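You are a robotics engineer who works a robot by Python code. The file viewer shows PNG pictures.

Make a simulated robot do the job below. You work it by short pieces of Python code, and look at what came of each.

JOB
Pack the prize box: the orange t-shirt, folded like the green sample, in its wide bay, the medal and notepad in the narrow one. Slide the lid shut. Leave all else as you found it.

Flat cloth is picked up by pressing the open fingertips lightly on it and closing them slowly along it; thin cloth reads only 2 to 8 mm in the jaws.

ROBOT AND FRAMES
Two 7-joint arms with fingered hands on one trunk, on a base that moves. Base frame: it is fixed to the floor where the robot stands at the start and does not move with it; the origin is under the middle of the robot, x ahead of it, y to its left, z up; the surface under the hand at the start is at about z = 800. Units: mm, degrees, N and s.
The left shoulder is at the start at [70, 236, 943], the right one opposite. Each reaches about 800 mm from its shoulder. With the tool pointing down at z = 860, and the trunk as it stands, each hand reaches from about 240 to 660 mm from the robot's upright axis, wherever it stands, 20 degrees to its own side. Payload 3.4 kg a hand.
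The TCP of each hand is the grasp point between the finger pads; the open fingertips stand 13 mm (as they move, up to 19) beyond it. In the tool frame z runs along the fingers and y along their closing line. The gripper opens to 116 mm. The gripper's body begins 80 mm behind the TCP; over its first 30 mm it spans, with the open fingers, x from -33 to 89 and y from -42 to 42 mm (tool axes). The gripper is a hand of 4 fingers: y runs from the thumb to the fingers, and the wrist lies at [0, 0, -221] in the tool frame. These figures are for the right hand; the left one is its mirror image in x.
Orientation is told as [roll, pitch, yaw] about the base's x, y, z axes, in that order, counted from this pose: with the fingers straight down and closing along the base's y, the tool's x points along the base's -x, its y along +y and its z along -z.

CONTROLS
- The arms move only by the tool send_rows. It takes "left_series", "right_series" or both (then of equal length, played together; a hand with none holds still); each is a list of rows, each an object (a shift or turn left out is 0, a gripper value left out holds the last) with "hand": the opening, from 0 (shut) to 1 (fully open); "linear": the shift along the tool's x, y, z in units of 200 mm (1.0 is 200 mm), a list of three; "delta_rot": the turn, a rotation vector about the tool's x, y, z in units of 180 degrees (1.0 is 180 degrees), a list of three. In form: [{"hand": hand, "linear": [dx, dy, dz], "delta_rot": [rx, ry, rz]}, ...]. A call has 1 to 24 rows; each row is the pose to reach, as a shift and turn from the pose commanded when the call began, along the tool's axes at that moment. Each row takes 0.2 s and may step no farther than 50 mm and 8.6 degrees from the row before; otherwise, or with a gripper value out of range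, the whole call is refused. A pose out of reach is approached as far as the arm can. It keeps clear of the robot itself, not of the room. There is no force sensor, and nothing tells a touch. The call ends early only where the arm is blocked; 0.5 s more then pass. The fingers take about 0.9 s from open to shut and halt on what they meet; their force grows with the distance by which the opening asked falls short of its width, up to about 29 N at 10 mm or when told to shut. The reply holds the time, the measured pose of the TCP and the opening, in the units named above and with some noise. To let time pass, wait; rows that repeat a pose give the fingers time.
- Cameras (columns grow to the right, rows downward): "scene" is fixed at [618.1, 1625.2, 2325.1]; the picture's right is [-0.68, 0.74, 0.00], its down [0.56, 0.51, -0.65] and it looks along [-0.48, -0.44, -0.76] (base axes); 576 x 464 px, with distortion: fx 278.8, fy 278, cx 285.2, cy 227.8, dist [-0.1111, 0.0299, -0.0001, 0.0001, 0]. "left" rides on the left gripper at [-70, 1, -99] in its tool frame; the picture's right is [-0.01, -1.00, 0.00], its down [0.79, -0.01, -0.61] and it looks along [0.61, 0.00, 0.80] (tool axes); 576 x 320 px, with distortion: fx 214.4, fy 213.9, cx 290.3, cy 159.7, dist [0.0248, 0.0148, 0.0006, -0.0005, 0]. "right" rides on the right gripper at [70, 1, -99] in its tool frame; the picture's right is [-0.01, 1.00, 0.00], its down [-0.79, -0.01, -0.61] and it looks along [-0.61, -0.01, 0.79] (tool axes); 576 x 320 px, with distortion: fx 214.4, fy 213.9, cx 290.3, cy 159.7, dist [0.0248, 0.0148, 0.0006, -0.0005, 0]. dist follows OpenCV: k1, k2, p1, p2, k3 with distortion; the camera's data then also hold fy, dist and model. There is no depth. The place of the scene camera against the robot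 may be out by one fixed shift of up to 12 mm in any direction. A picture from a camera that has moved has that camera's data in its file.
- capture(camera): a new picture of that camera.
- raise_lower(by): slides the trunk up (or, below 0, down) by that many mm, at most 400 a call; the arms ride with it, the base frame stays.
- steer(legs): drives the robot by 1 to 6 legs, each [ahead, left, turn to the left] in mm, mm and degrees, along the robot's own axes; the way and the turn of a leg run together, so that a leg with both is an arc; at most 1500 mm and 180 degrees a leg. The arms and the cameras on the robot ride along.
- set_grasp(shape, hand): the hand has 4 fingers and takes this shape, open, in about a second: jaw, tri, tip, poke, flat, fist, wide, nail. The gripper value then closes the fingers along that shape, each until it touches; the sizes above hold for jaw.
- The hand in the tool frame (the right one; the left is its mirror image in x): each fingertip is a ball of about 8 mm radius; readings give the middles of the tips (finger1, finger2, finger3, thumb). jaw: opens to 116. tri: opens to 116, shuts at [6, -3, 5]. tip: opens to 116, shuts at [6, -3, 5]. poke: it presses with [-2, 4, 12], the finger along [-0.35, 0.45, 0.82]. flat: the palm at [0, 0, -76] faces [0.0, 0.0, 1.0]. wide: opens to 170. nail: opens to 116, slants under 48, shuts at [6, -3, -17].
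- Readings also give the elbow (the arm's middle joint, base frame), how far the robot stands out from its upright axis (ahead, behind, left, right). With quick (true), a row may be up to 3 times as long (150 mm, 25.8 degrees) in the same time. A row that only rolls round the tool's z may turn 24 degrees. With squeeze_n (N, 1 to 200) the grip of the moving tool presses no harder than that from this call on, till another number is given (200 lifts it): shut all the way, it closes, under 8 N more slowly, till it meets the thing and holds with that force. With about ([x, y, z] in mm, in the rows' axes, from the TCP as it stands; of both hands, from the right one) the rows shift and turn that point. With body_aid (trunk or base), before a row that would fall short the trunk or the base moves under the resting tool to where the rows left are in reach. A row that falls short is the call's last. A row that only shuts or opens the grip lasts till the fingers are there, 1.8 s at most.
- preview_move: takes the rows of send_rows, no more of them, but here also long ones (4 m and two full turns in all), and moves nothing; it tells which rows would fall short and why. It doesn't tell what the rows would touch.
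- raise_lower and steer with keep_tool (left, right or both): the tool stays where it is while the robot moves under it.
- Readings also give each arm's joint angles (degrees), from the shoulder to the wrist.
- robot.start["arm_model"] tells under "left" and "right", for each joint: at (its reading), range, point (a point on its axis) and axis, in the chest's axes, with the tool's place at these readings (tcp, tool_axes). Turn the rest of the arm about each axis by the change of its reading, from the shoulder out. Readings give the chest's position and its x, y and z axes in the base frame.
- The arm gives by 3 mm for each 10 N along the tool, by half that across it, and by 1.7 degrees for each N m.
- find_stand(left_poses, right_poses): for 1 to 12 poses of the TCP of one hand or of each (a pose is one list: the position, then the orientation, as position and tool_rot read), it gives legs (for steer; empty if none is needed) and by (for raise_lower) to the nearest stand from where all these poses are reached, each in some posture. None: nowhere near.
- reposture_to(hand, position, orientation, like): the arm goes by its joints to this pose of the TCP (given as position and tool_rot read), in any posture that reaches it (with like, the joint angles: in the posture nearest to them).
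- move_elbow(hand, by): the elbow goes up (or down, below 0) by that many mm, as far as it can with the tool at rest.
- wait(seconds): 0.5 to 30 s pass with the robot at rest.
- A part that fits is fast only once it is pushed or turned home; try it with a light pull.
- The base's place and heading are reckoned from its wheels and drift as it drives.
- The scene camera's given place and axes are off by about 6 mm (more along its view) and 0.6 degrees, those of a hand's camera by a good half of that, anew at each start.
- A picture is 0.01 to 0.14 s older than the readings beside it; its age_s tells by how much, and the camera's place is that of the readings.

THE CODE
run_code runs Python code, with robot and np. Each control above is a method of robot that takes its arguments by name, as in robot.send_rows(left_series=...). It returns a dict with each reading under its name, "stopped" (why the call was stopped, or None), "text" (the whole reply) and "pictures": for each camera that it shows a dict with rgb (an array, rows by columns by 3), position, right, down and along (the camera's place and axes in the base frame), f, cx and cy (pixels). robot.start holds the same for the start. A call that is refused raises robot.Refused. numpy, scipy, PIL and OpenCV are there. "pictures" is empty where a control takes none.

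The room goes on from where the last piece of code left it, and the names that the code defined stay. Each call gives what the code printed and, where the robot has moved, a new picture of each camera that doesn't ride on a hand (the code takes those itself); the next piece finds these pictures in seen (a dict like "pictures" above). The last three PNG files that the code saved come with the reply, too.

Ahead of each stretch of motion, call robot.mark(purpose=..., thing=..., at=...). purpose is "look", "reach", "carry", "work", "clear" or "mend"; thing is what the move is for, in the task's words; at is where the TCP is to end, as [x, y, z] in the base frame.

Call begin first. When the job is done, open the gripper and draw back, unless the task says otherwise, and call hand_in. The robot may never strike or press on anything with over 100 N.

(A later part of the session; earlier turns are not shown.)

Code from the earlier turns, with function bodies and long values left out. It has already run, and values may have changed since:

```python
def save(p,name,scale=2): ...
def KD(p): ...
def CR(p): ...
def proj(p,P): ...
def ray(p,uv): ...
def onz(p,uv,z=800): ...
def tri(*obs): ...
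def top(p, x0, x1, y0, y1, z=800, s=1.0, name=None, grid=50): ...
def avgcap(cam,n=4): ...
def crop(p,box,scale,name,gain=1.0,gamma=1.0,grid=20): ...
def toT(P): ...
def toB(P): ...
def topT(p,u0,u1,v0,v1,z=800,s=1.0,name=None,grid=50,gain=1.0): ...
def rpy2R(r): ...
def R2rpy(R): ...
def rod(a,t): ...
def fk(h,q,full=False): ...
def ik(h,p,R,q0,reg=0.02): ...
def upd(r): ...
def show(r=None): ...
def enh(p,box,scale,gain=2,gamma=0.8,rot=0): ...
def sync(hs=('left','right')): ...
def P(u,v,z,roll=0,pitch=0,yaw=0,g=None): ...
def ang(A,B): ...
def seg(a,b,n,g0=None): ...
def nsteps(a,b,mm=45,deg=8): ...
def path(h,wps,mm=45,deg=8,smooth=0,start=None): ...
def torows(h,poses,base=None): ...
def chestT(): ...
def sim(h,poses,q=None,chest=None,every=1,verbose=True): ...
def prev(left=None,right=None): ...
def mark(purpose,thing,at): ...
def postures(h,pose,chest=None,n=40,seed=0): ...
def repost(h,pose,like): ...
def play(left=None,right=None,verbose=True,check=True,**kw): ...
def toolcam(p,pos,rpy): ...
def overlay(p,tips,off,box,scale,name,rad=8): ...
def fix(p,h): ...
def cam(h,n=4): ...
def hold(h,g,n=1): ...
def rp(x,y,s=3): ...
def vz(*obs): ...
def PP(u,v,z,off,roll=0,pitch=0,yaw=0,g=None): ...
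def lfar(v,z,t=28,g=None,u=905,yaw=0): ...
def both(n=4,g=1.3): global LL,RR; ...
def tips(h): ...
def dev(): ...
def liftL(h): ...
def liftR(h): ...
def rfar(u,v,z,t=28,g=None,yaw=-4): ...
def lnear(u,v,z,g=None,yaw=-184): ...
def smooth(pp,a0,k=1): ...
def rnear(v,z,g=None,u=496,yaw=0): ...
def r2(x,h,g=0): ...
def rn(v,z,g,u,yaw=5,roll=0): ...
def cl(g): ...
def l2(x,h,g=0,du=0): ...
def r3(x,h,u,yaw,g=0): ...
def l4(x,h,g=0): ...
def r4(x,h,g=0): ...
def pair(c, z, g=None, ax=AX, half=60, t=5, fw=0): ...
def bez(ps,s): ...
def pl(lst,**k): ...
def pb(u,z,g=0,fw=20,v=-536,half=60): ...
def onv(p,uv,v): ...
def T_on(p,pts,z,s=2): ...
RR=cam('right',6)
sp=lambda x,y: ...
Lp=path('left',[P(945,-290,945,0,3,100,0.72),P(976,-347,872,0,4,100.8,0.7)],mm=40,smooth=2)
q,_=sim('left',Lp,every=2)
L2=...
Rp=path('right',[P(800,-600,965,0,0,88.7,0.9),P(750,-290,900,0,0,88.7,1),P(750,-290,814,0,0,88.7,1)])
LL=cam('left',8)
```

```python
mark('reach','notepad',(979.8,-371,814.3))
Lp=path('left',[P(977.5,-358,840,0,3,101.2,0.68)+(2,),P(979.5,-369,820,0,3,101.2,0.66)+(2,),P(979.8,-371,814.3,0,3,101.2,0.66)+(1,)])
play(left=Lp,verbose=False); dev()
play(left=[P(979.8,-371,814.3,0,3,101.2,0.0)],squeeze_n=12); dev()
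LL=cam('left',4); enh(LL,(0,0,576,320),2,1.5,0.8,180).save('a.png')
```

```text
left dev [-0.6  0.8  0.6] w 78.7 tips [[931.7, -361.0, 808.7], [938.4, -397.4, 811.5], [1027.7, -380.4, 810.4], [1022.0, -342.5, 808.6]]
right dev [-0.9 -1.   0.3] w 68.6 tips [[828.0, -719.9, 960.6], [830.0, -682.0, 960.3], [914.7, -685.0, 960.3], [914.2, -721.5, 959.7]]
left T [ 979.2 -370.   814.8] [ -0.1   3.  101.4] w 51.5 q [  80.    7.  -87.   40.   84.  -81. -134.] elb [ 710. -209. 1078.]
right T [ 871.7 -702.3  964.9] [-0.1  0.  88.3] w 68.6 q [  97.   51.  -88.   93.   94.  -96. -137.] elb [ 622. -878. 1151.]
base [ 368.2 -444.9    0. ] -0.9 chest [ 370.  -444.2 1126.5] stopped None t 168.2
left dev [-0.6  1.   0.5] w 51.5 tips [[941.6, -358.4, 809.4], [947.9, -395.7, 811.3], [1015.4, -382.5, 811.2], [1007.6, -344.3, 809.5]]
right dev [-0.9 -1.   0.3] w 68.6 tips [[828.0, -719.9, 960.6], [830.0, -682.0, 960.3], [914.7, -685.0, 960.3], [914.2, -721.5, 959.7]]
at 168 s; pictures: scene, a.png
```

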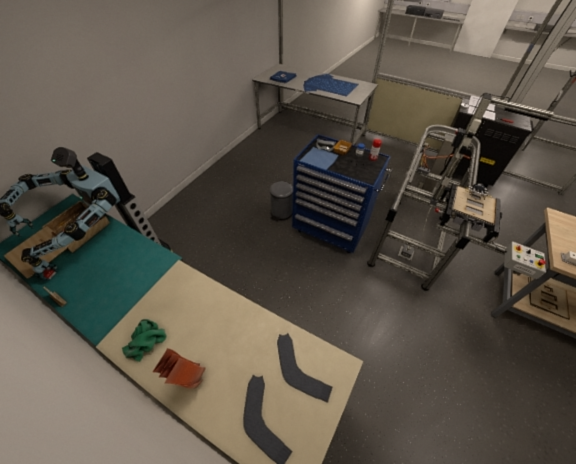

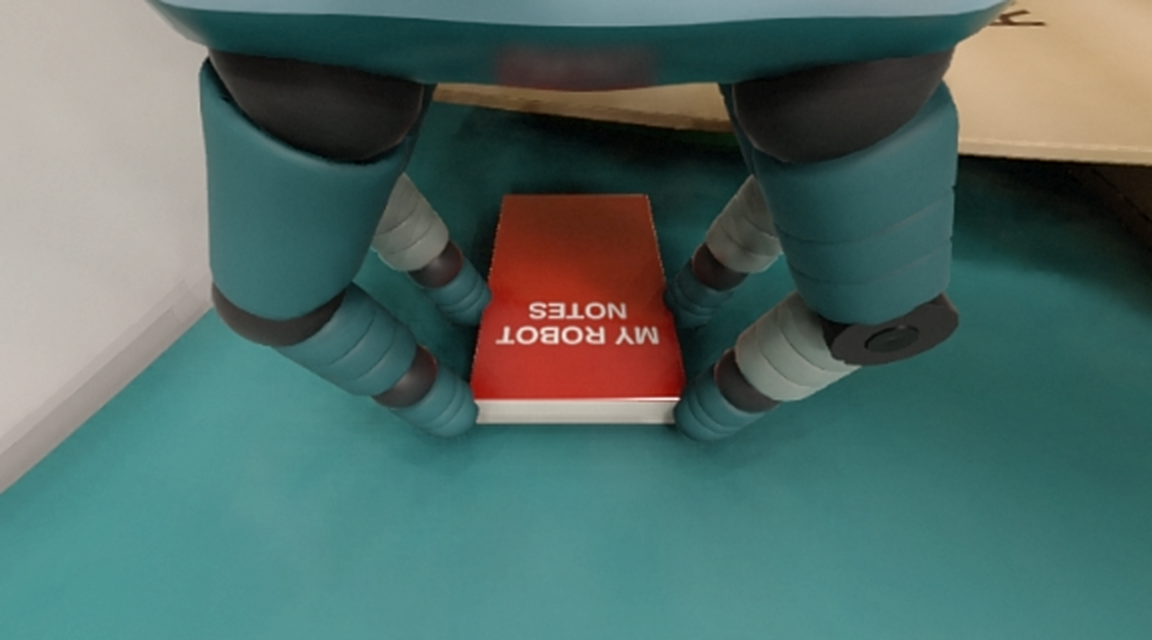

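```python
mark('carry','notepad',(730,-290,814.5))
Lp=path('left',[P(977,-358,820,0,3,101.2)+(1,),P(962,-310,826,0,3,105)+(2,),P(850,-282,832,0,3,141)+(5,),P(740,-289,826,0,3,176)+(5,),P(730,-290,818,0,3,178.9)+(1,),P(730,-290,814.6,0,3,178.9)+(1,)],smooth=1)
Rp=path('right',[P(775,-540,955,0,0,88.7,0.98)+(len(Lp),)])
play(left=Lp,right=Rp); dev()
both()
```

```text
left T [ 729.4 -289.1  814.5] [  0.1   3.3 179. ] w 51.8 q [ 75.  55. -93. 129.  70. -83. -14.] elb [ 616.   -4. 1077.]
right T [ 773.7 -540.   955.5] [ 0.   0.2 88.8] w 113.4 q [  96.   37.  -87.  112.   97.  -94. -104.] elb [ 665. -824. 1153.]
base [ 368.2 -444.9    0. ] -0.9 chest [ 368.9 -442.8 1125.8] stopped None t 172.6
left dev [-0.6  0.9 -0.1] w 51.8 tips [[709.9, -323.4, 809.2], [748.3, -325.4, 810.7], [749.3, -256.5, 810.8], [710.3, -255.9, 809.0]]
right dev [-1.3  0.   0.5] w 113.4 tips [[708.6, -557.6, 951.8], [709.4, -520.1, 951.0], [839.1, -522.8, 950.3], [839.2, -559.1, 950.9]]
at 173 s; pictures: scene, hands.png
```

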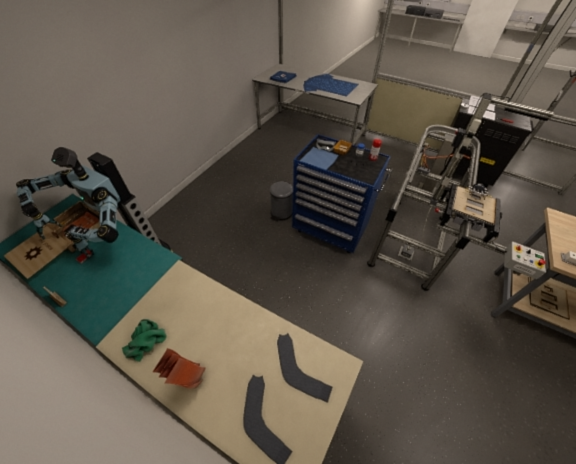

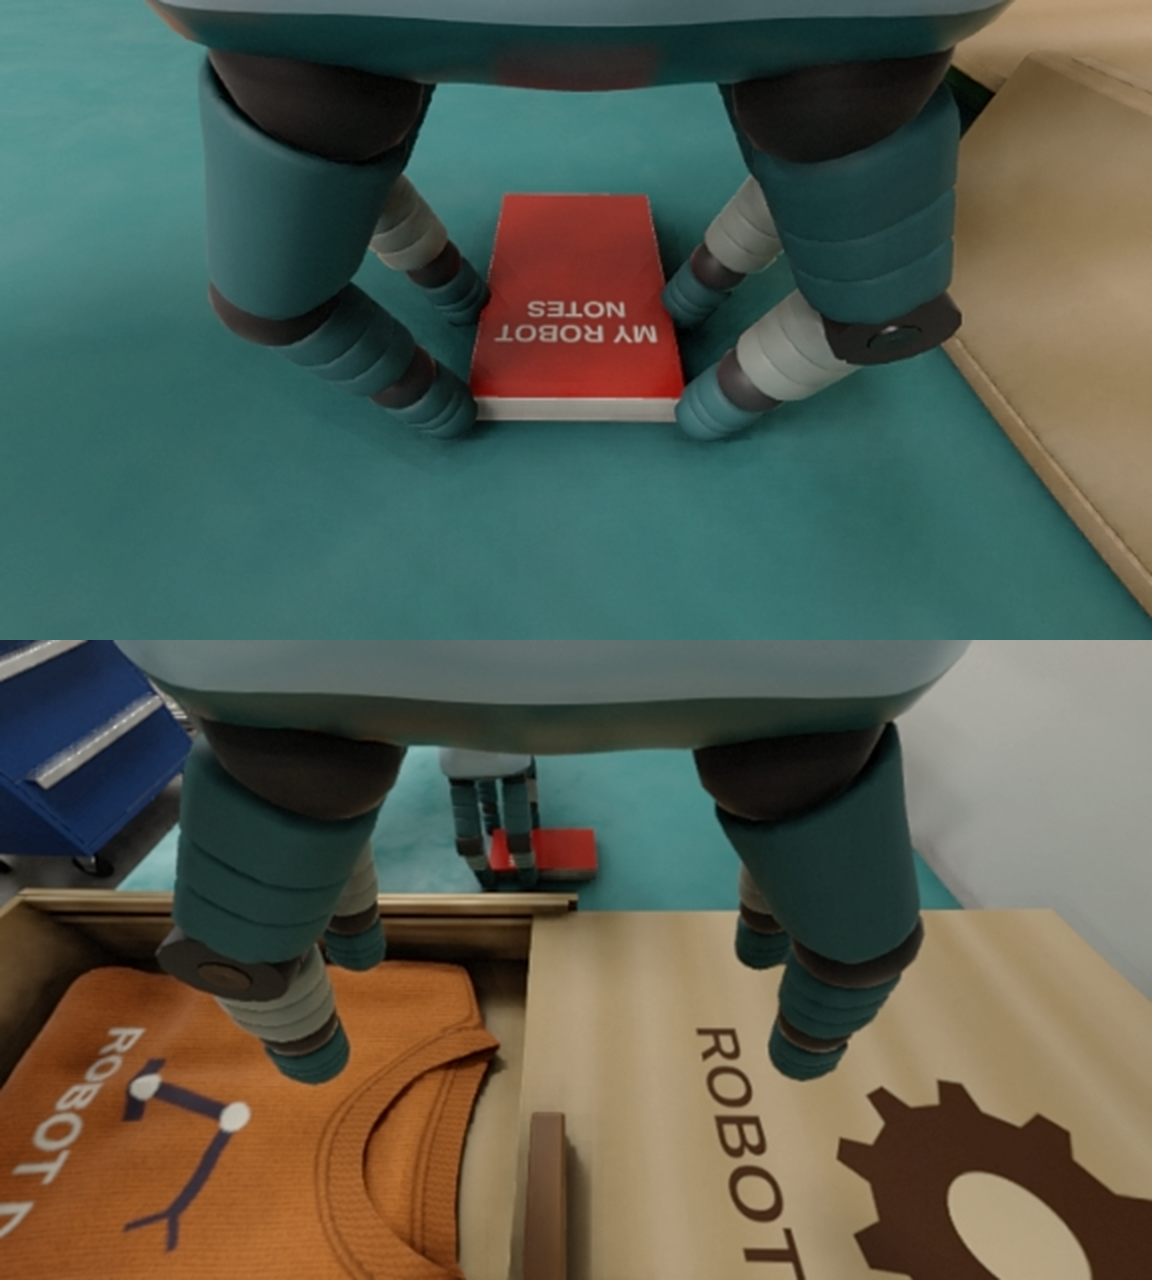

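```python
mark('clear','notepad',(735,-125,925))
play(left=[P(730,-290,814.6,0,3,178.9,0.62)],verbose=False); dev()
mark('reach','notepad',(754,-292,875))
Lp=path('left',[P(730,-288,850,0,3,178.9,0.62)+(2,),P(732,-230,900,0,2,178.9,0.45)+(2,),P(735,-120,925,0,0,178.9,0.2)+(3,)],smooth=1)
Rp=path('right',[P(773,-525,955,0,0,88.7,0.98)+(2,),P(760,-380,940,0,0,88.7,1.0)+(4,),P(754,-305,900,0,0,88.7,1.0)+(3,),P(754,-292,875,0,0,88.7,1.0)+(1,)],smooth=1)
play(left=Lp,right=Rp)
RR=cam('right',8); enh(RR,(0,0,576,320),2,1.4,0.8,180).save('a.png')
topT(RR,680,830,-370,-220,z=813,s=6,name='b.png',grid=10,gain=1.3)
```

```text
left dev [-0.7  0.8 -0.2] w 70.8 tips [[710.3, -333.1, 808.5], [748.1, -333.0, 811.7], [749.2, -246.2, 810.7], [711.3, -245.1, 809.7]]
right dev [-1.3  0.   0.5] w 113.4 tips [[708.6, -557.6, 951.8], [709.4, -520.1, 951.0], [839.1, -522.8, 950.3], [839.2, -559.1, 950.9]]
left T [ 734.  -118.3  924.7] [  0.1   0.2 179. ] w 21.8 q [ 84.  87. -79. 128.  92. -94. -49.] elb [ 487.   63. 1127.]
right T [ 753.1 -292.3  874.9] [-0.1  0.2 88.8] w 115.4 q [ 89. -13. -94.  72.  90. -86. -94.] elb [ 693. -593. 1120.]
base [ 368.2 -444.9    0. ] -0.9 chest [ 368.6 -441.  1126.6] stopped None t 176.8
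at 177 s; pictures: scene, a.png, b.png
```

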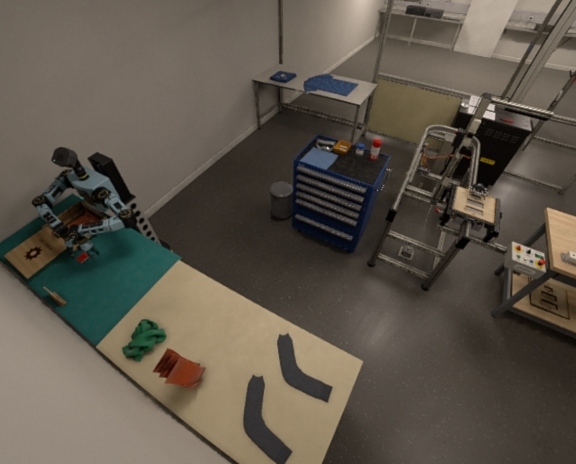

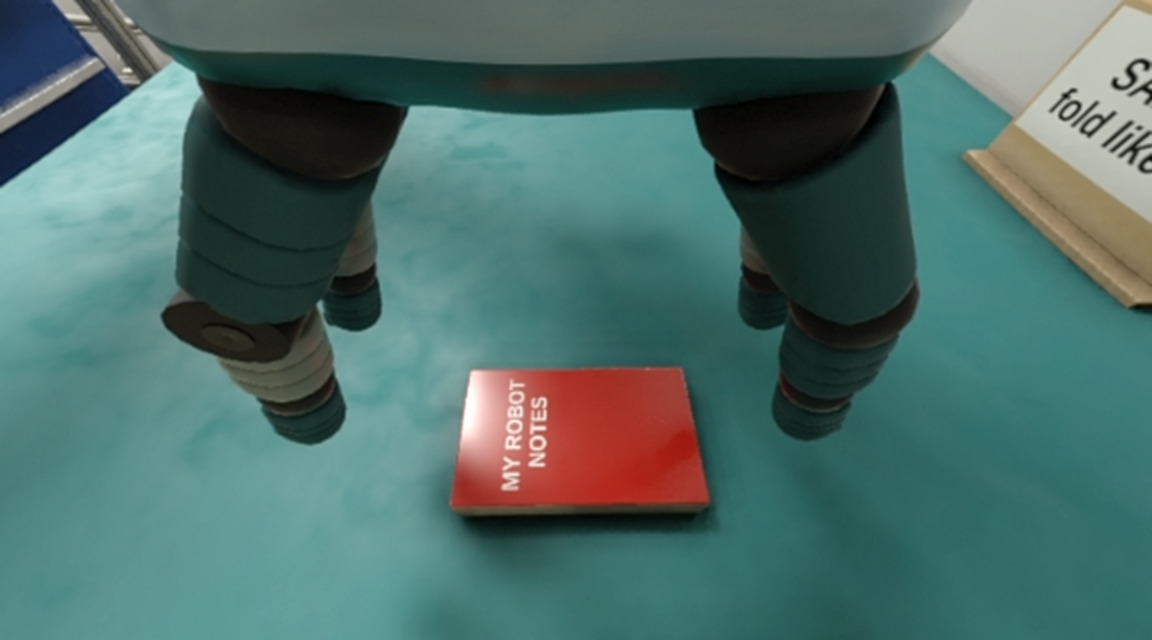

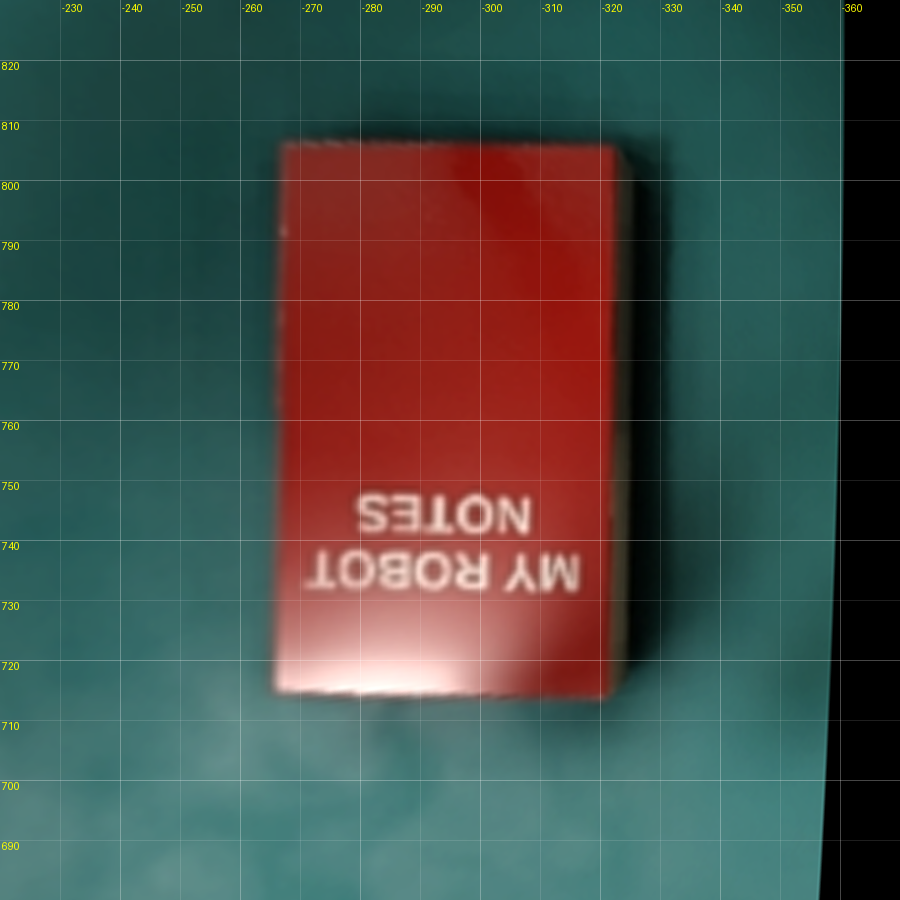

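```python
mark('reach','notepad',(760,-293.5,814))
Rp=path('right',[P(759.5,-293.5,842,0,0,89.2,1)+(2,),P(760,-293.5,821,0,0,89.2,1)+(1,),P(760,-293.5,814,0,0,89.2,1)+(1,)])
play(right=Rp,verbose=False); dev()
play(right=[P(760,-293.5,814,0,0,89.2,0.0)],squeeze_n=14); dev()
RR=cam('right',4); enh(RR,(0,0,576,320),2,1.4,0.8,180).save('a.png')
```

```text
left dev [-1.   1.7 -0.3] w 21.8 tips [[714.3, -137.5, 920.5], [752.5, -138.6, 919.5], [754.2, -99.5, 920.0], [715.5, -99.2, 919.9]]
right dev [-1.8 -0.3 -0.2] w 115.4 tips [[692.0, -312.1, 809.6], [693.0, -273.6, 809.5], [824.4, -275.0, 810.0], [823.7, -312.5, 809.0]]
left T [ 734.  -118.3  924.7] [  0.1   0.2 179. ] w 21.8 q [ 84.  86. -79. 128.  92. -94. -49.] elb [ 488.   63. 1125.]
right T [ 758.3 -293.8  813.9] [ 0.1  0.3 89.3] w 91.0 q [  84.  -15. -101.   68.   88.  -80.  -97.] elb [ 689. -587. 1093.]
base [ 368.2 -444.9    0. ] -0.9 chest [ 368.6 -440.9 1124.5] stopped None t 179.9
left dev [-1.   1.7 -0.3] w 21.8 tips [[714.3, -137.5, 920.5], [752.5, -138.6, 919.5], [754.2, -99.5, 920.0], [715.5, -99.2, 919.9]]
right dev [-1.7 -0.3 -0.1] w 91.0 tips [[704.4, -312.0, 809.4], [705.6, -275.2, 809.2], [810.4, -275.7, 809.0], [811.1, -312.7, 808.7]]
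at 180 s; pictures: scene, a.png
```

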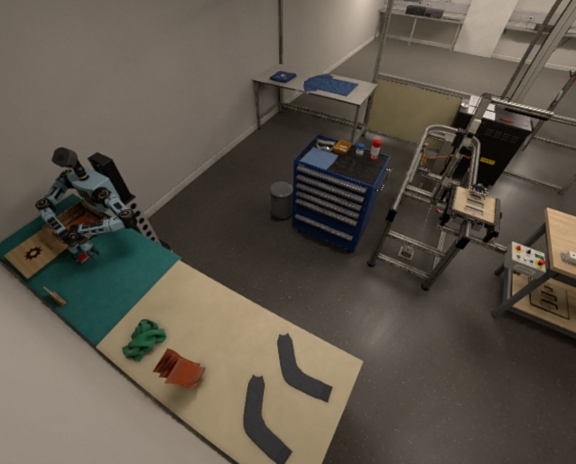

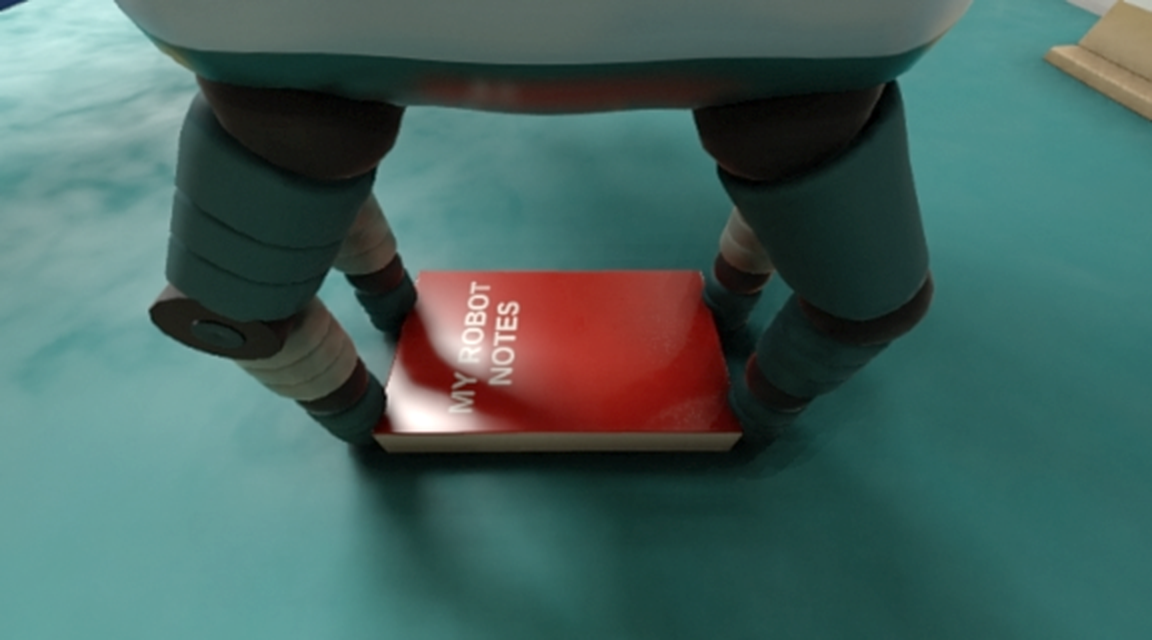

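```python
mark('carry','notepad',(555,-709,895))
sync()
Rp=path('right',[P(758.5,-294,828,0,0,89.2)+(1,),P(758,-298,890,0,0,89.2)+(2,),P(757,-350,930,0,0,89)+(2,),P(755,-480,932,0,0,88.8)+(3,)],smooth=1)
play(right=Rp)
r=upd(robot.steer(legs=[[-200,70,0]])); print(r['text'].split('\n')[0]); sync(); show()
Rp=path('right',[P(555,-680,928,0,0,88.7)+(7,),P(555,-709,895,0,0,88.7)+(2,)],smooth=1)
sim('right',Rp,every=4)
```

```text
left T [ 734.2 -118.1  924.6] [  0.1   0.2 179. ] w 21.8 q [ 84.  87. -79. 128.  92. -94. -49.] elb [ 487.   63. 1126.]
right T [ 754.9 -479.9  931.1] [-0.2 -0.3 88.9] w 91.0 q [ 95.  27. -90. 111.  95. -90. -96.] elb [ 688. -780. 1148.]
base [ 368.2 -444.9    0. ] -0.9 chest [ 368.7 -441.9 1125.3] stopped None t 182.1
clock: 184.2
left T [540.1 -47.8 925.2] [  0.1   0.3 178.7] w 21.8 q [ 84.  87. -79. 128.  92. -94. -49.] elb [ 295.  134. 1126.]
right T [ 558.6 -409.9  932. ] [-0.2 -0.1 88.6] w 91.0 q [ 95.  27. -90. 111.  95. -90. -96.] elb [ 491. -710. 1148.]
base [ 169.4 -369.5    0. ] -1.2 chest [ 172.7 -369.2 1125.3] stopped None t 184.2
right 0 [ 558. -448.  931.] [ 95.  34. -90. 115.  95. -91. -99.] 0.0 0.0 elb [ 475. -742. 1147.]
right 4 [ 556. -603.  929.] [  95.   65.  -90.  124.   94.  -92. -120.] 0.0 0.0 elb [ 372. -846. 1138.]
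right 8 [ 555. -709.  895.] [  91.   81.  -93.  121.   89.  -88. -140.] 0.0 0.0 elb [ 299. -875. 1126.]
at 184 s; pictures: scene
```

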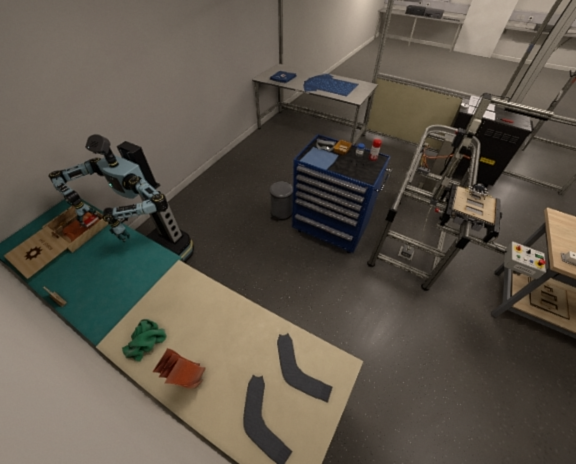

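```python
Lp=path('left',[P(592,-360,925,0,0,178.7,0.03)+(8,),P(600,-400,903,0,0,178.7,0.0)+(2,)],smooth=1)
play(left=Lp,right=Rp); dev()
both(6,1.4)
```

```text
left T [ 600.7 -401.6  902.5] [ -0.1   0.1 178.7] w 0.0 q [ 86.  13. -85.  93.  86. -94. -11.] elb [ 518. -106. 1106.]
right T [ 556.  -709.4  893.8] [ 0.1  0.  88.6] w 91.0 q [  90.   82.  -91.  122.   89.  -89. -140.] elb [ 299. -876. 1124.]
base [ 169.3 -369.5    0. ] -1.2 chest [ 174.2 -372.4 1124.6] stopped None t 187.5
left dev [ 0.7 -1.6 -0.5] w 0.0 tips [[581.4, -405.9, 898.3], [619.8, -407.4, 897.1], [619.4, -396.3, 897.0], [581.9, -396.7, 899.3]]
right dev [ 1.  -0.4 -1.2] w 91.0 tips [[501.8, -726.9, 889.2], [503.4, -690.1, 889.2], [608.2, -691.9, 889.0], [608.5, -728.9, 888.5]]
at 188 s; pictures: scene, hands.png
```

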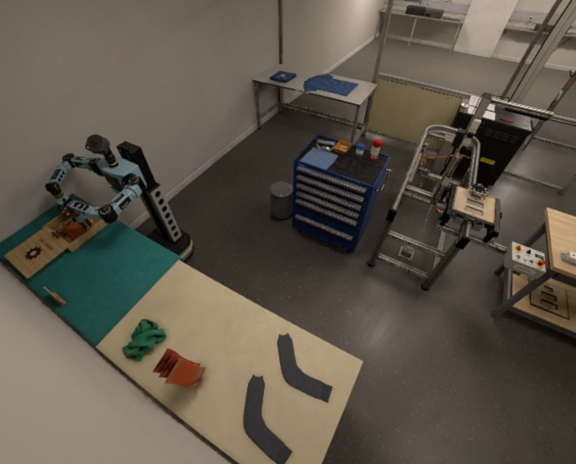

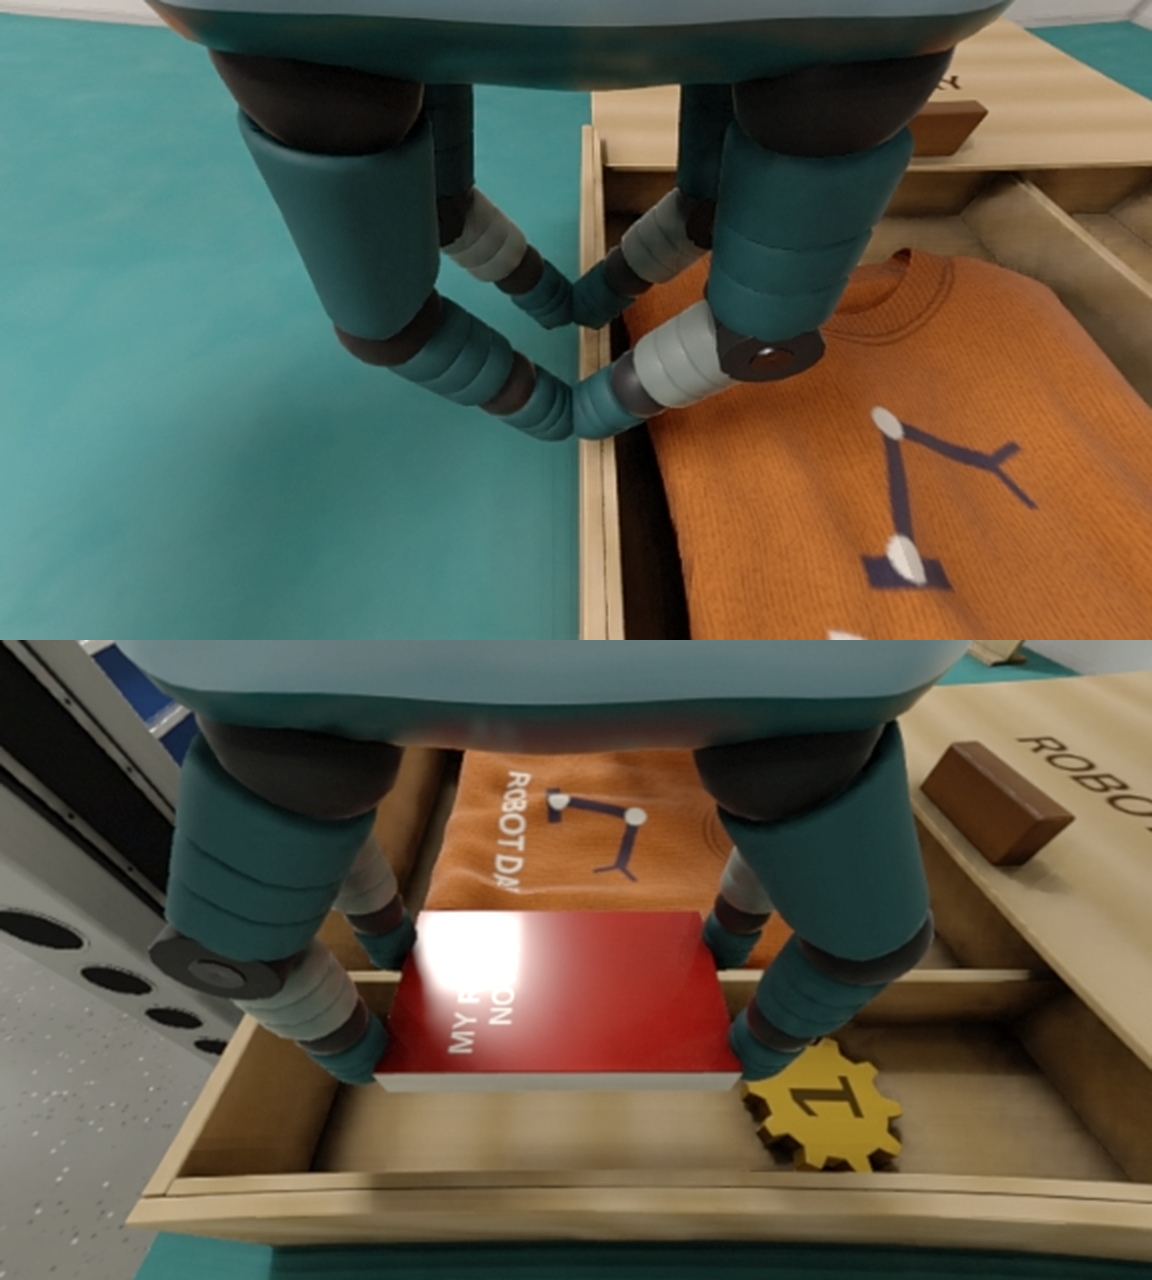

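```python
o=640
print('divider top near edge',T_on(RR,[(375,981-o),(740,981-o),(1000,981-o)],840))
print('right wall inner top',T_on(RR,[(180,1180-o),(560,1171-o),(1000,1178-o)],868))
print('front wall inner top',T_on(RR,[(180,1178-o),(255,1025-o)],868))
print('front wall btm',T_on(RR,[(312,1168-o),(340,1085-o)],806))
print('medal',T_on(RR,[(745,1097-o),(822,1102-o),(901,1108-o)],815))
print('lid edge',T_on(RR,[(1060,985-o),(1150,1075-o),(925,825-o)],859))
print('handle top',T_on(RR,[(953,742-o),(978,742-o),(1050,817-o),(1075,816-o)],881))
print('left rim',T_on(LL,[(580,630),(622,630),(580,450),(614,450),(582,128),(598,128)],868))
print('handle L',T_on(LL,[(975,115),(987,113),(975,100)],881))
topT(RR,430,800,-800,-600,z=868,s=2.8,name='a.png',grid=10,gain=1.5)
topT(LL,450,850,-700,-350,z=868,s=2.5,name='b.png',grid=10,gain=1.3)
```

```text
divider top near edge [[ 476.7 -671.2  840. ]
 [ 634.  -676.4  840. ]
 [ 739.9 -679.7  840. ]]
right wall inner top [[ 458.1 -751.9  868. ]
 [ 555.8 -754.4  868. ]
 [ 667.9 -757.7  868. ]]
front wall inner top [[ 457.9 -751.4  868. ]
 [ 457.5 -707.1  868. ]]
front wall btm [[ 456.5 -737.   806. ]
 [ 457.1 -703.5  806. ]]
medal [[ 632.4 -718.   815. ]
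 [ 663.1 -720.7  815. ]
 [ 693.2 -723.6  815. ]]
lid edge [[ 735.7 -694.3  859. ]
 [ 736.2 -727.3  859. ]
 [ 740.2 -598.3  859. ]]
handle top [[ 757.1 -562.3  881. ]
 [ 768.  -563.7  881. ]
 [ 759.1 -626.7  881. ]
 [ 768.1 -627.   881. ]]
left rim [[ 535.3 -400.8  868. ]
 [ 535.2 -411.2  868. ]
 [ 580.8 -402.   868. ]
 [ 580.7 -412.8  868. ]
 [ 775.8 -408.2  868. ]
 [ 775.6 -417.7  868. ]]
handle L [[ 754.1 -611.5  881. ]
 [ 755.5 -617.9  881. ]
 [ 769.4 -619.7  881. ]]
at 188 s; pictures: a.png, b.png
```

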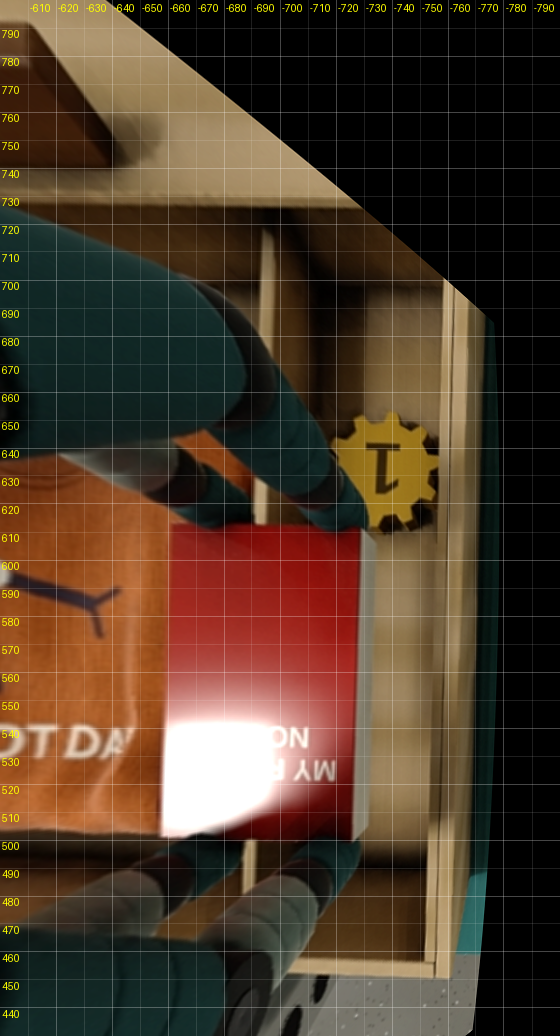

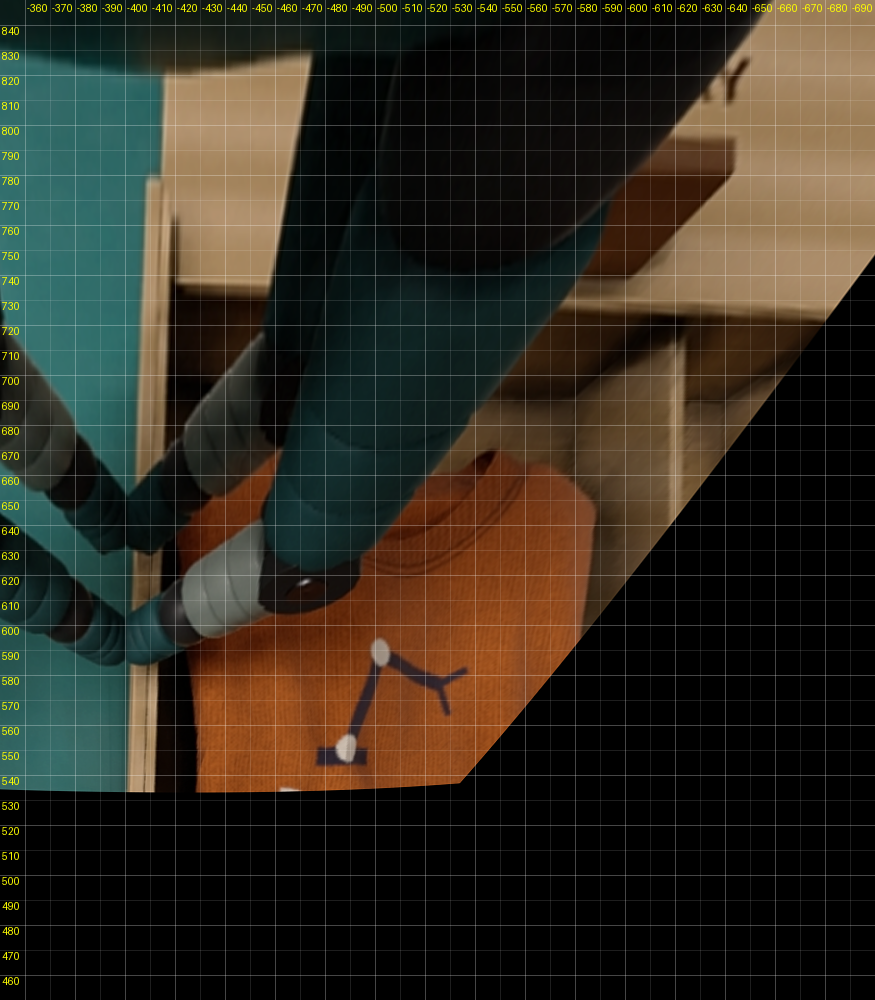

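```python
mark('carry','notepad',(549,-714,820.5))
Rp=path('right',[P(549,-713.5,880,0,0,88.2)+(1,),P(548.5,-713.5,831,0,0,88.2)+(3,),P(548.5,-713.5,821,0,0,88.2)+(2,)])
play(right=Rp,verbose=False); dev()
RR=cam('right',4); enh(RR,(0,0,576,320),2,1.6,0.8,180).save('a.png')
```

```text
left dev [ 1.2 -1.3 -0.7] w 0.0 tips [[581.9, -405.6, 898.1], [620.2, -407.1, 896.9], [619.9, -395.9, 896.8], [582.4, -396.4, 899.1]]
right dev [ 1.3 -0.3 -1. ] w 91.0 tips [[495.5, -730.8, 815.5], [497.4, -694.0, 815.5], [602.2, -696.7, 815.2], [602.2, -733.7, 814.6]]
at 189 s; pictures: scene, a.png
```

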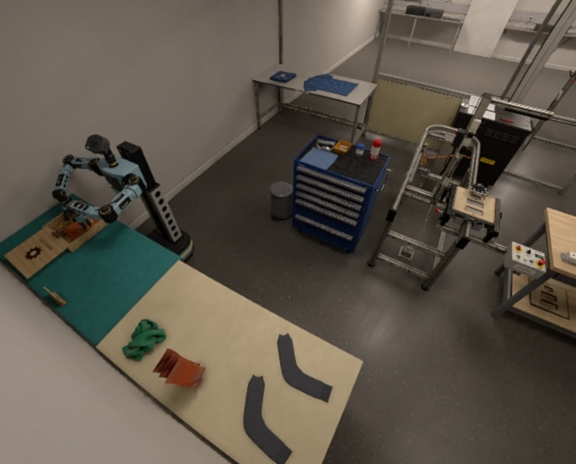

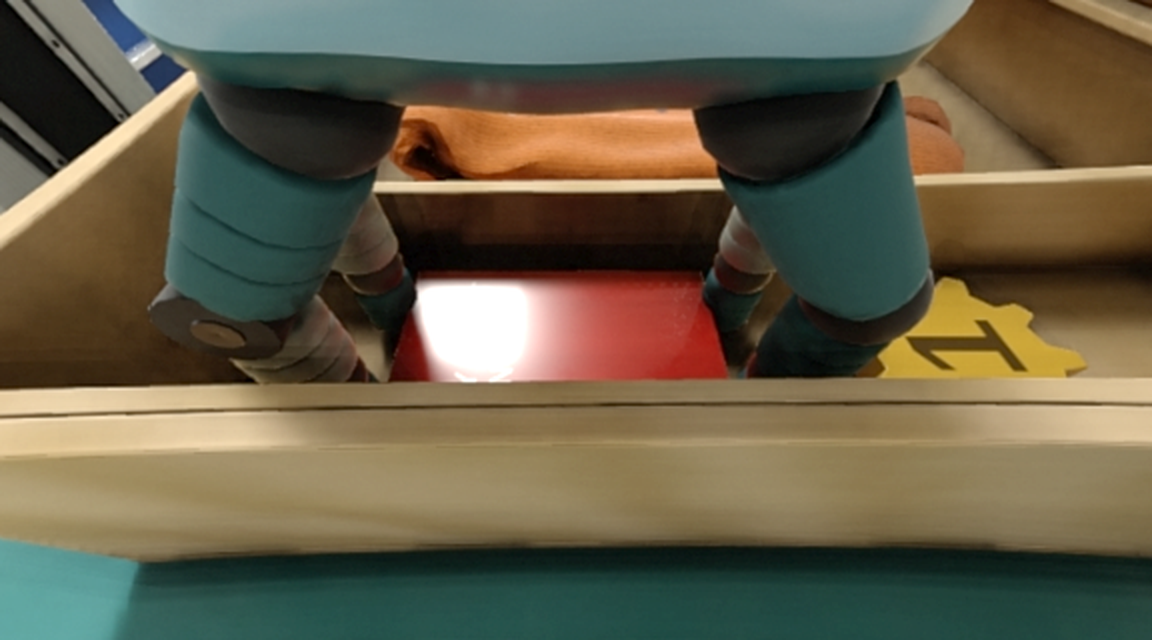

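```python
mark('clear','notepad',(549,-713.5,900))
play(right=[P(548.5,-713.5,821,0,0,88.2,0.91)],verbose=False); dev()
Rp=path('right',[P(548.5,-713.5,838,0,0,88.2,0.91)+(1,),P(548.5,-713.5,900,0,0,88.2,0.91)+(2,),P(560,-700,935,0,0,84,0.85)+(1,)])
play(right=Rp,squeeze_n=200)
RR=cam('right',6); enh(RR,(0,0,576,320),2,1.4,0.8,180).save('a.png')
LL=cam('left',6); enh(LL,(0,0,576,320),2,1.3,0.8,180).save('b.png')
```

```text
left dev [ 1.1 -1.2 -0.7] w 0.0 tips [[581.8, -405.5, 898.1], [620.2, -406.9, 896.9], [619.8, -395.8, 896.8], [582.3, -396.3, 899.1]]
right dev [ 0.7 -0.  -0.8] w 106.4 tips [[486.7, -730.3, 815.4], [488.6, -692.7, 815.6], [610.1, -696.7, 815.5], [609.7, -733.6, 814.8]]
left T [ 601.1 -401.3  902.3] [ -0.2   0.  178.7] w 0.0 q [ 86.  13. -85.  93.  86. -94. -11.] elb [ 518. -106. 1107.]
right T [ 560.7 -700.4  934.1] [-0.1 -0.1 84. ] w 96.9 q [  95.   80.  -90.  121.   94.  -94. -134.] elb [ 308. -874. 1132.]
base [ 169.3 -369.5    0. ] -1.2 chest [ 174.1 -372.3 1125.1] stopped None t 191.7
at 192 s; pictures: scene, a.png, b.png
```

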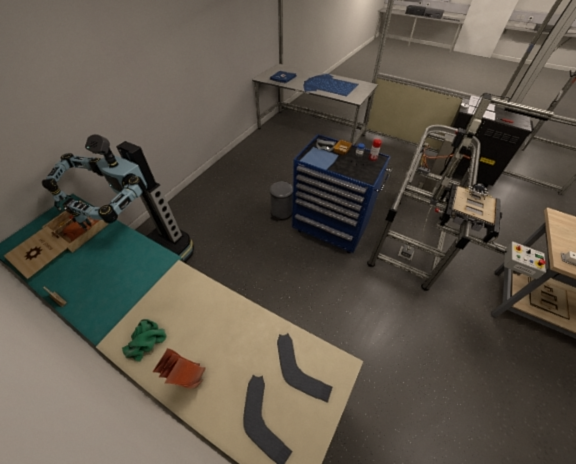

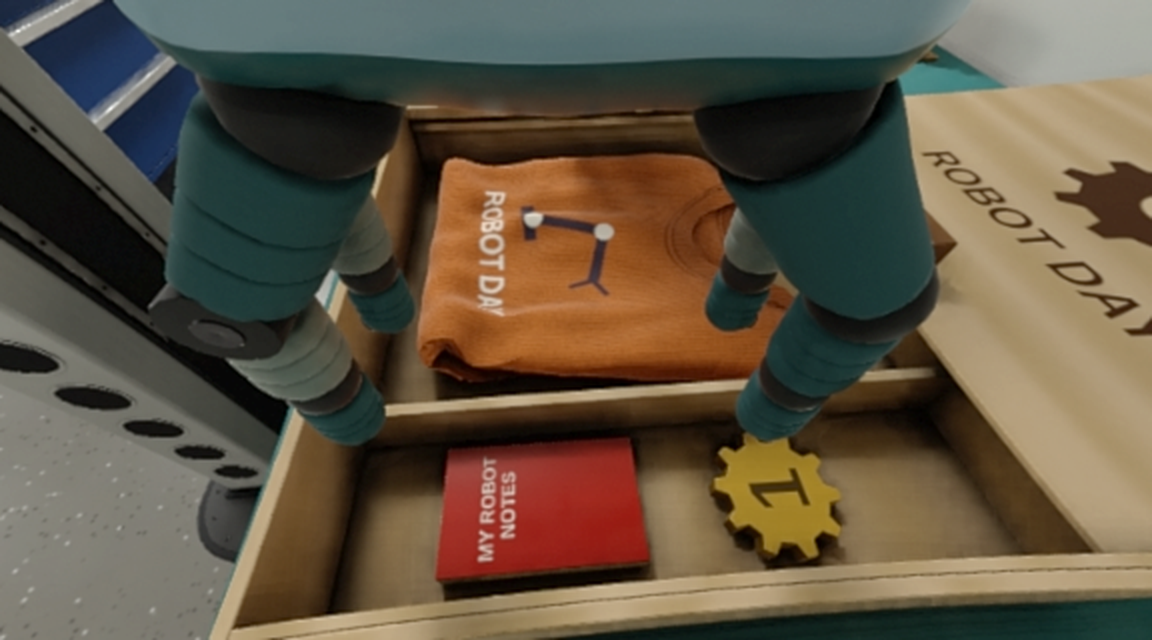

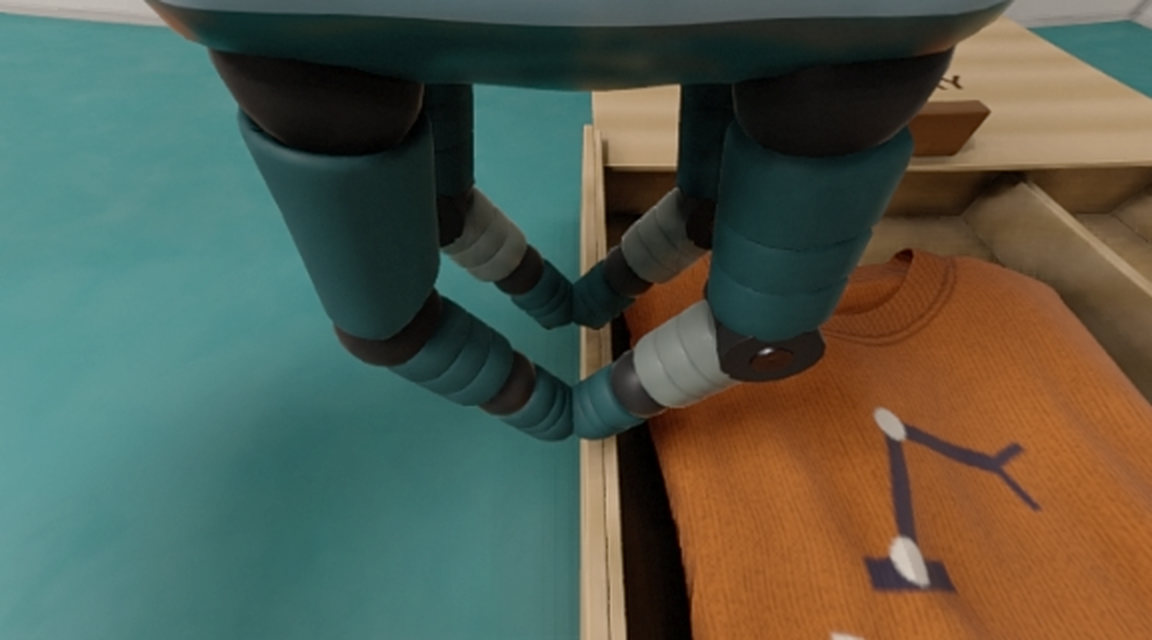

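```python
topT(RR,440,800,-780,-390,z=822,s=2.5,name='a.png',grid=50,gain=1.4)
topT(LL,440,800,-780,-390,z=822,s=2.5,name='b.png',grid=50,gain=1.3)
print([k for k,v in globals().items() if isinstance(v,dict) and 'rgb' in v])
# height by triangulating the print's two dots and collar point
for a,b in [((888,423),(604,232)),((906,560),(533,219))]:
    X,e=tri((LL,rp(*a,2)),(RR,rp(*b,2))); print(toT(X).round(1),e)
```

```text
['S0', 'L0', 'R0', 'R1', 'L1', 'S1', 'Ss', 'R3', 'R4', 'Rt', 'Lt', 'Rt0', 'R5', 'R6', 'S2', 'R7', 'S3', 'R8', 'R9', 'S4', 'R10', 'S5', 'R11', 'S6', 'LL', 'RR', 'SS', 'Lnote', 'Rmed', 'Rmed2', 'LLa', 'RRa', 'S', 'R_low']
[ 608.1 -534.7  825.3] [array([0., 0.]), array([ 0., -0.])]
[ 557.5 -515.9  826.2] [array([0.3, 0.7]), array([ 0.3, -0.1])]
at 192 s; pictures: a.png, b.png
```

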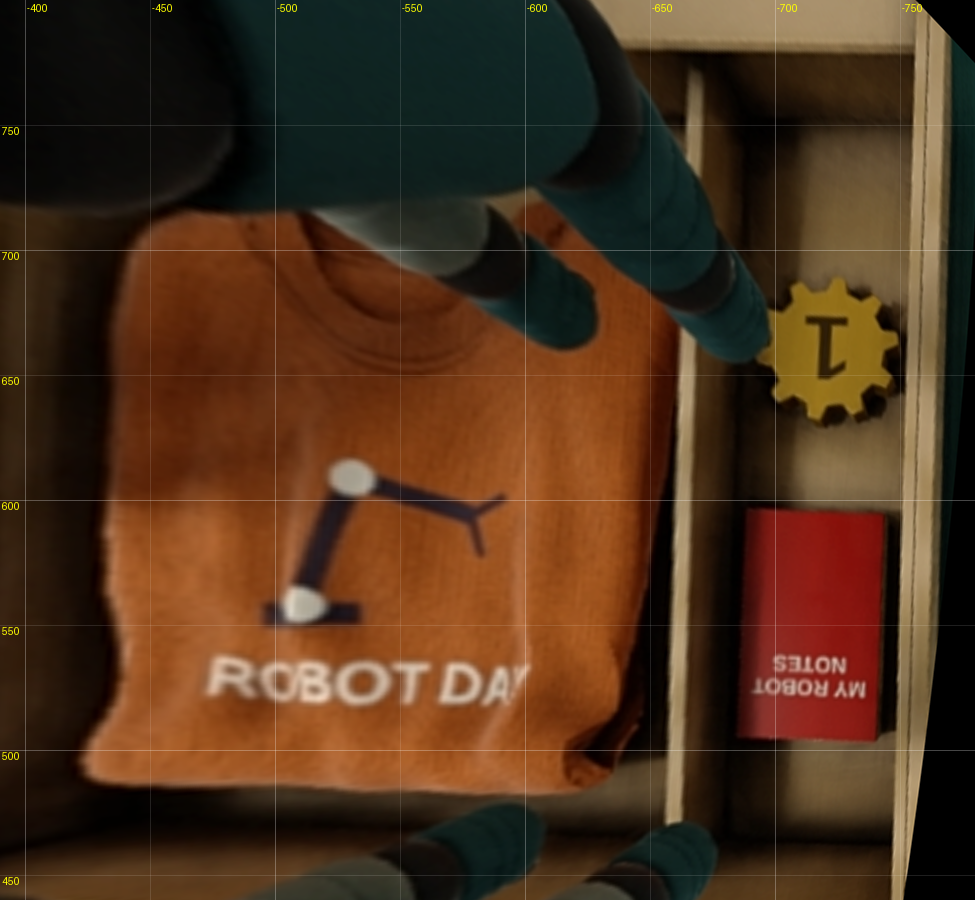

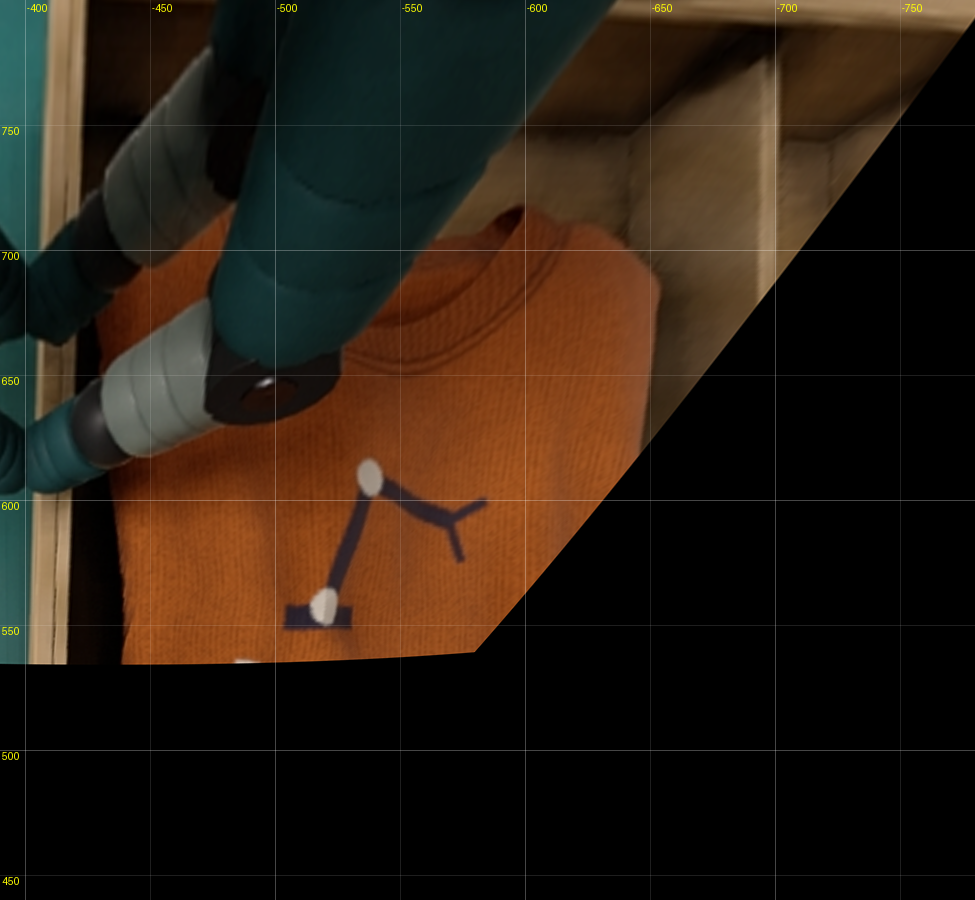

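```python
TIP=(19,0,5)
mark('reach','lid',PP(788,-591,900,TIP,0,-8,-1.8)[0])
Rp=path('right',[PP(690,-625,935,TIP,0,-4,38,0.55)+(6,),PP(775,-594,922,TIP,0,-8,3,0.32)+(5,),PP(788,-591,900,TIP,0,-8,-1.8,0.3)+(2,)],smooth=1)
Lp=path('left',[P(600,-407,888,0,0,178.2,0.0)+(7,),P(600,-407,879.5,0,0,178.2,0.0)+(6,)])
q,_=sim('right',Rp,every=3)
R2=path('right',[PP(785,-591,871,TIP,0,-8,-1.8),PP(490,-582,871,TIP,0,-8,-1.8)],start=Rp[-1]); sim('right',R2,q=q,every=2)
play(left=Lp,right=Rp); dev()
both(6,1.3)
```

```text
right 0 [ 584. -686.  936.] [  95.   73.  -90.  116.   94.  -93. -125.] 0.0 0.0 elb [ 337. -867. 1134.]
right 3 [ 656. -642.  939.] [  95.   57.  -90.  100.   93.  -91. -102.] 0.0 0.0 elb [ 403. -829. 1139.]
right 6 [ 722. -609.  939.] [ 94.  44. -90.  83.  92. -89. -83.] 0.0 0.0 elb [ 450. -783. 1141.]
right 9 [ 775. -597.  932.] [ 94.  34. -91.  68.  89. -86. -67.] 0.0 0.0 elb [ 478. -742. 1139.]
right 12 [ 806. -592.  908.] [ 91.  26. -92.  55.  88. -83. -60.] 0.0 0.0 elb [ 494. -708. 1129.]
right 0 [ 803. -592.  879.] [ 89.  26. -93.  56.  87. -80. -59.] 0.0 0.0 elb [ 493. -711. 1116.]
right 2 [ 719. -589.  879.] [ 90.  43. -94.  89.  84. -80. -43.] 0.0 0.0 elb [ 453. -781. 1121.]
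right 4 [ 635. -586.  879.] [ 90.  55. -95. 113.  81. -81. -31.] 0.0 0.0 elb [ 413. -822. 1122.]
right 6 [ 550. -584.  879.] [ 90.  65. -96. 133.  79. -83. -21.] 0.0 0.0 elb [ 373. -849. 1121.]
right 7 [ 508. -583.  879.] [ 90.  70. -96. 142.  77. -84. -16.] 0.0 0.0 elb [ 354. -859. 1121.]
left T [ 601.  -407.9  881.3] [ -0.2   0.2 178.2] w 0.0 q [ 84.  12. -87.  91.  83. -92. -11.] elb [ 518. -113. 1098.]
right T [ 807.1 -591.6  906.6] [ 0.2 -8.  -1.6] w 35.0 q [ 91.  27. -91.  56.  87. -82. -60.] elb [ 492. -710. 1130.]
base [ 169.3 -369.5    0. ] -1.2 chest [ 174.6 -371.4 1126.9] stopped None t 195.1
left dev [ 1.  -0.9  1.8] w 0.0 tips [[581.7, -412.0, 877.0], [620.1, -412.8, 876.5], [619.8, -402.6, 875.9], [582.3, -402.8, 878.0]]
right dev [ 1. -0. -1.] w 35.0 tips [[788.5, -565.8, 899.4], [826.7, -566.5, 904.6], [826.4, -616.4, 904.0], [789.5, -617.5, 899.9]]
at 195 s; pictures: scene, hands.png
```

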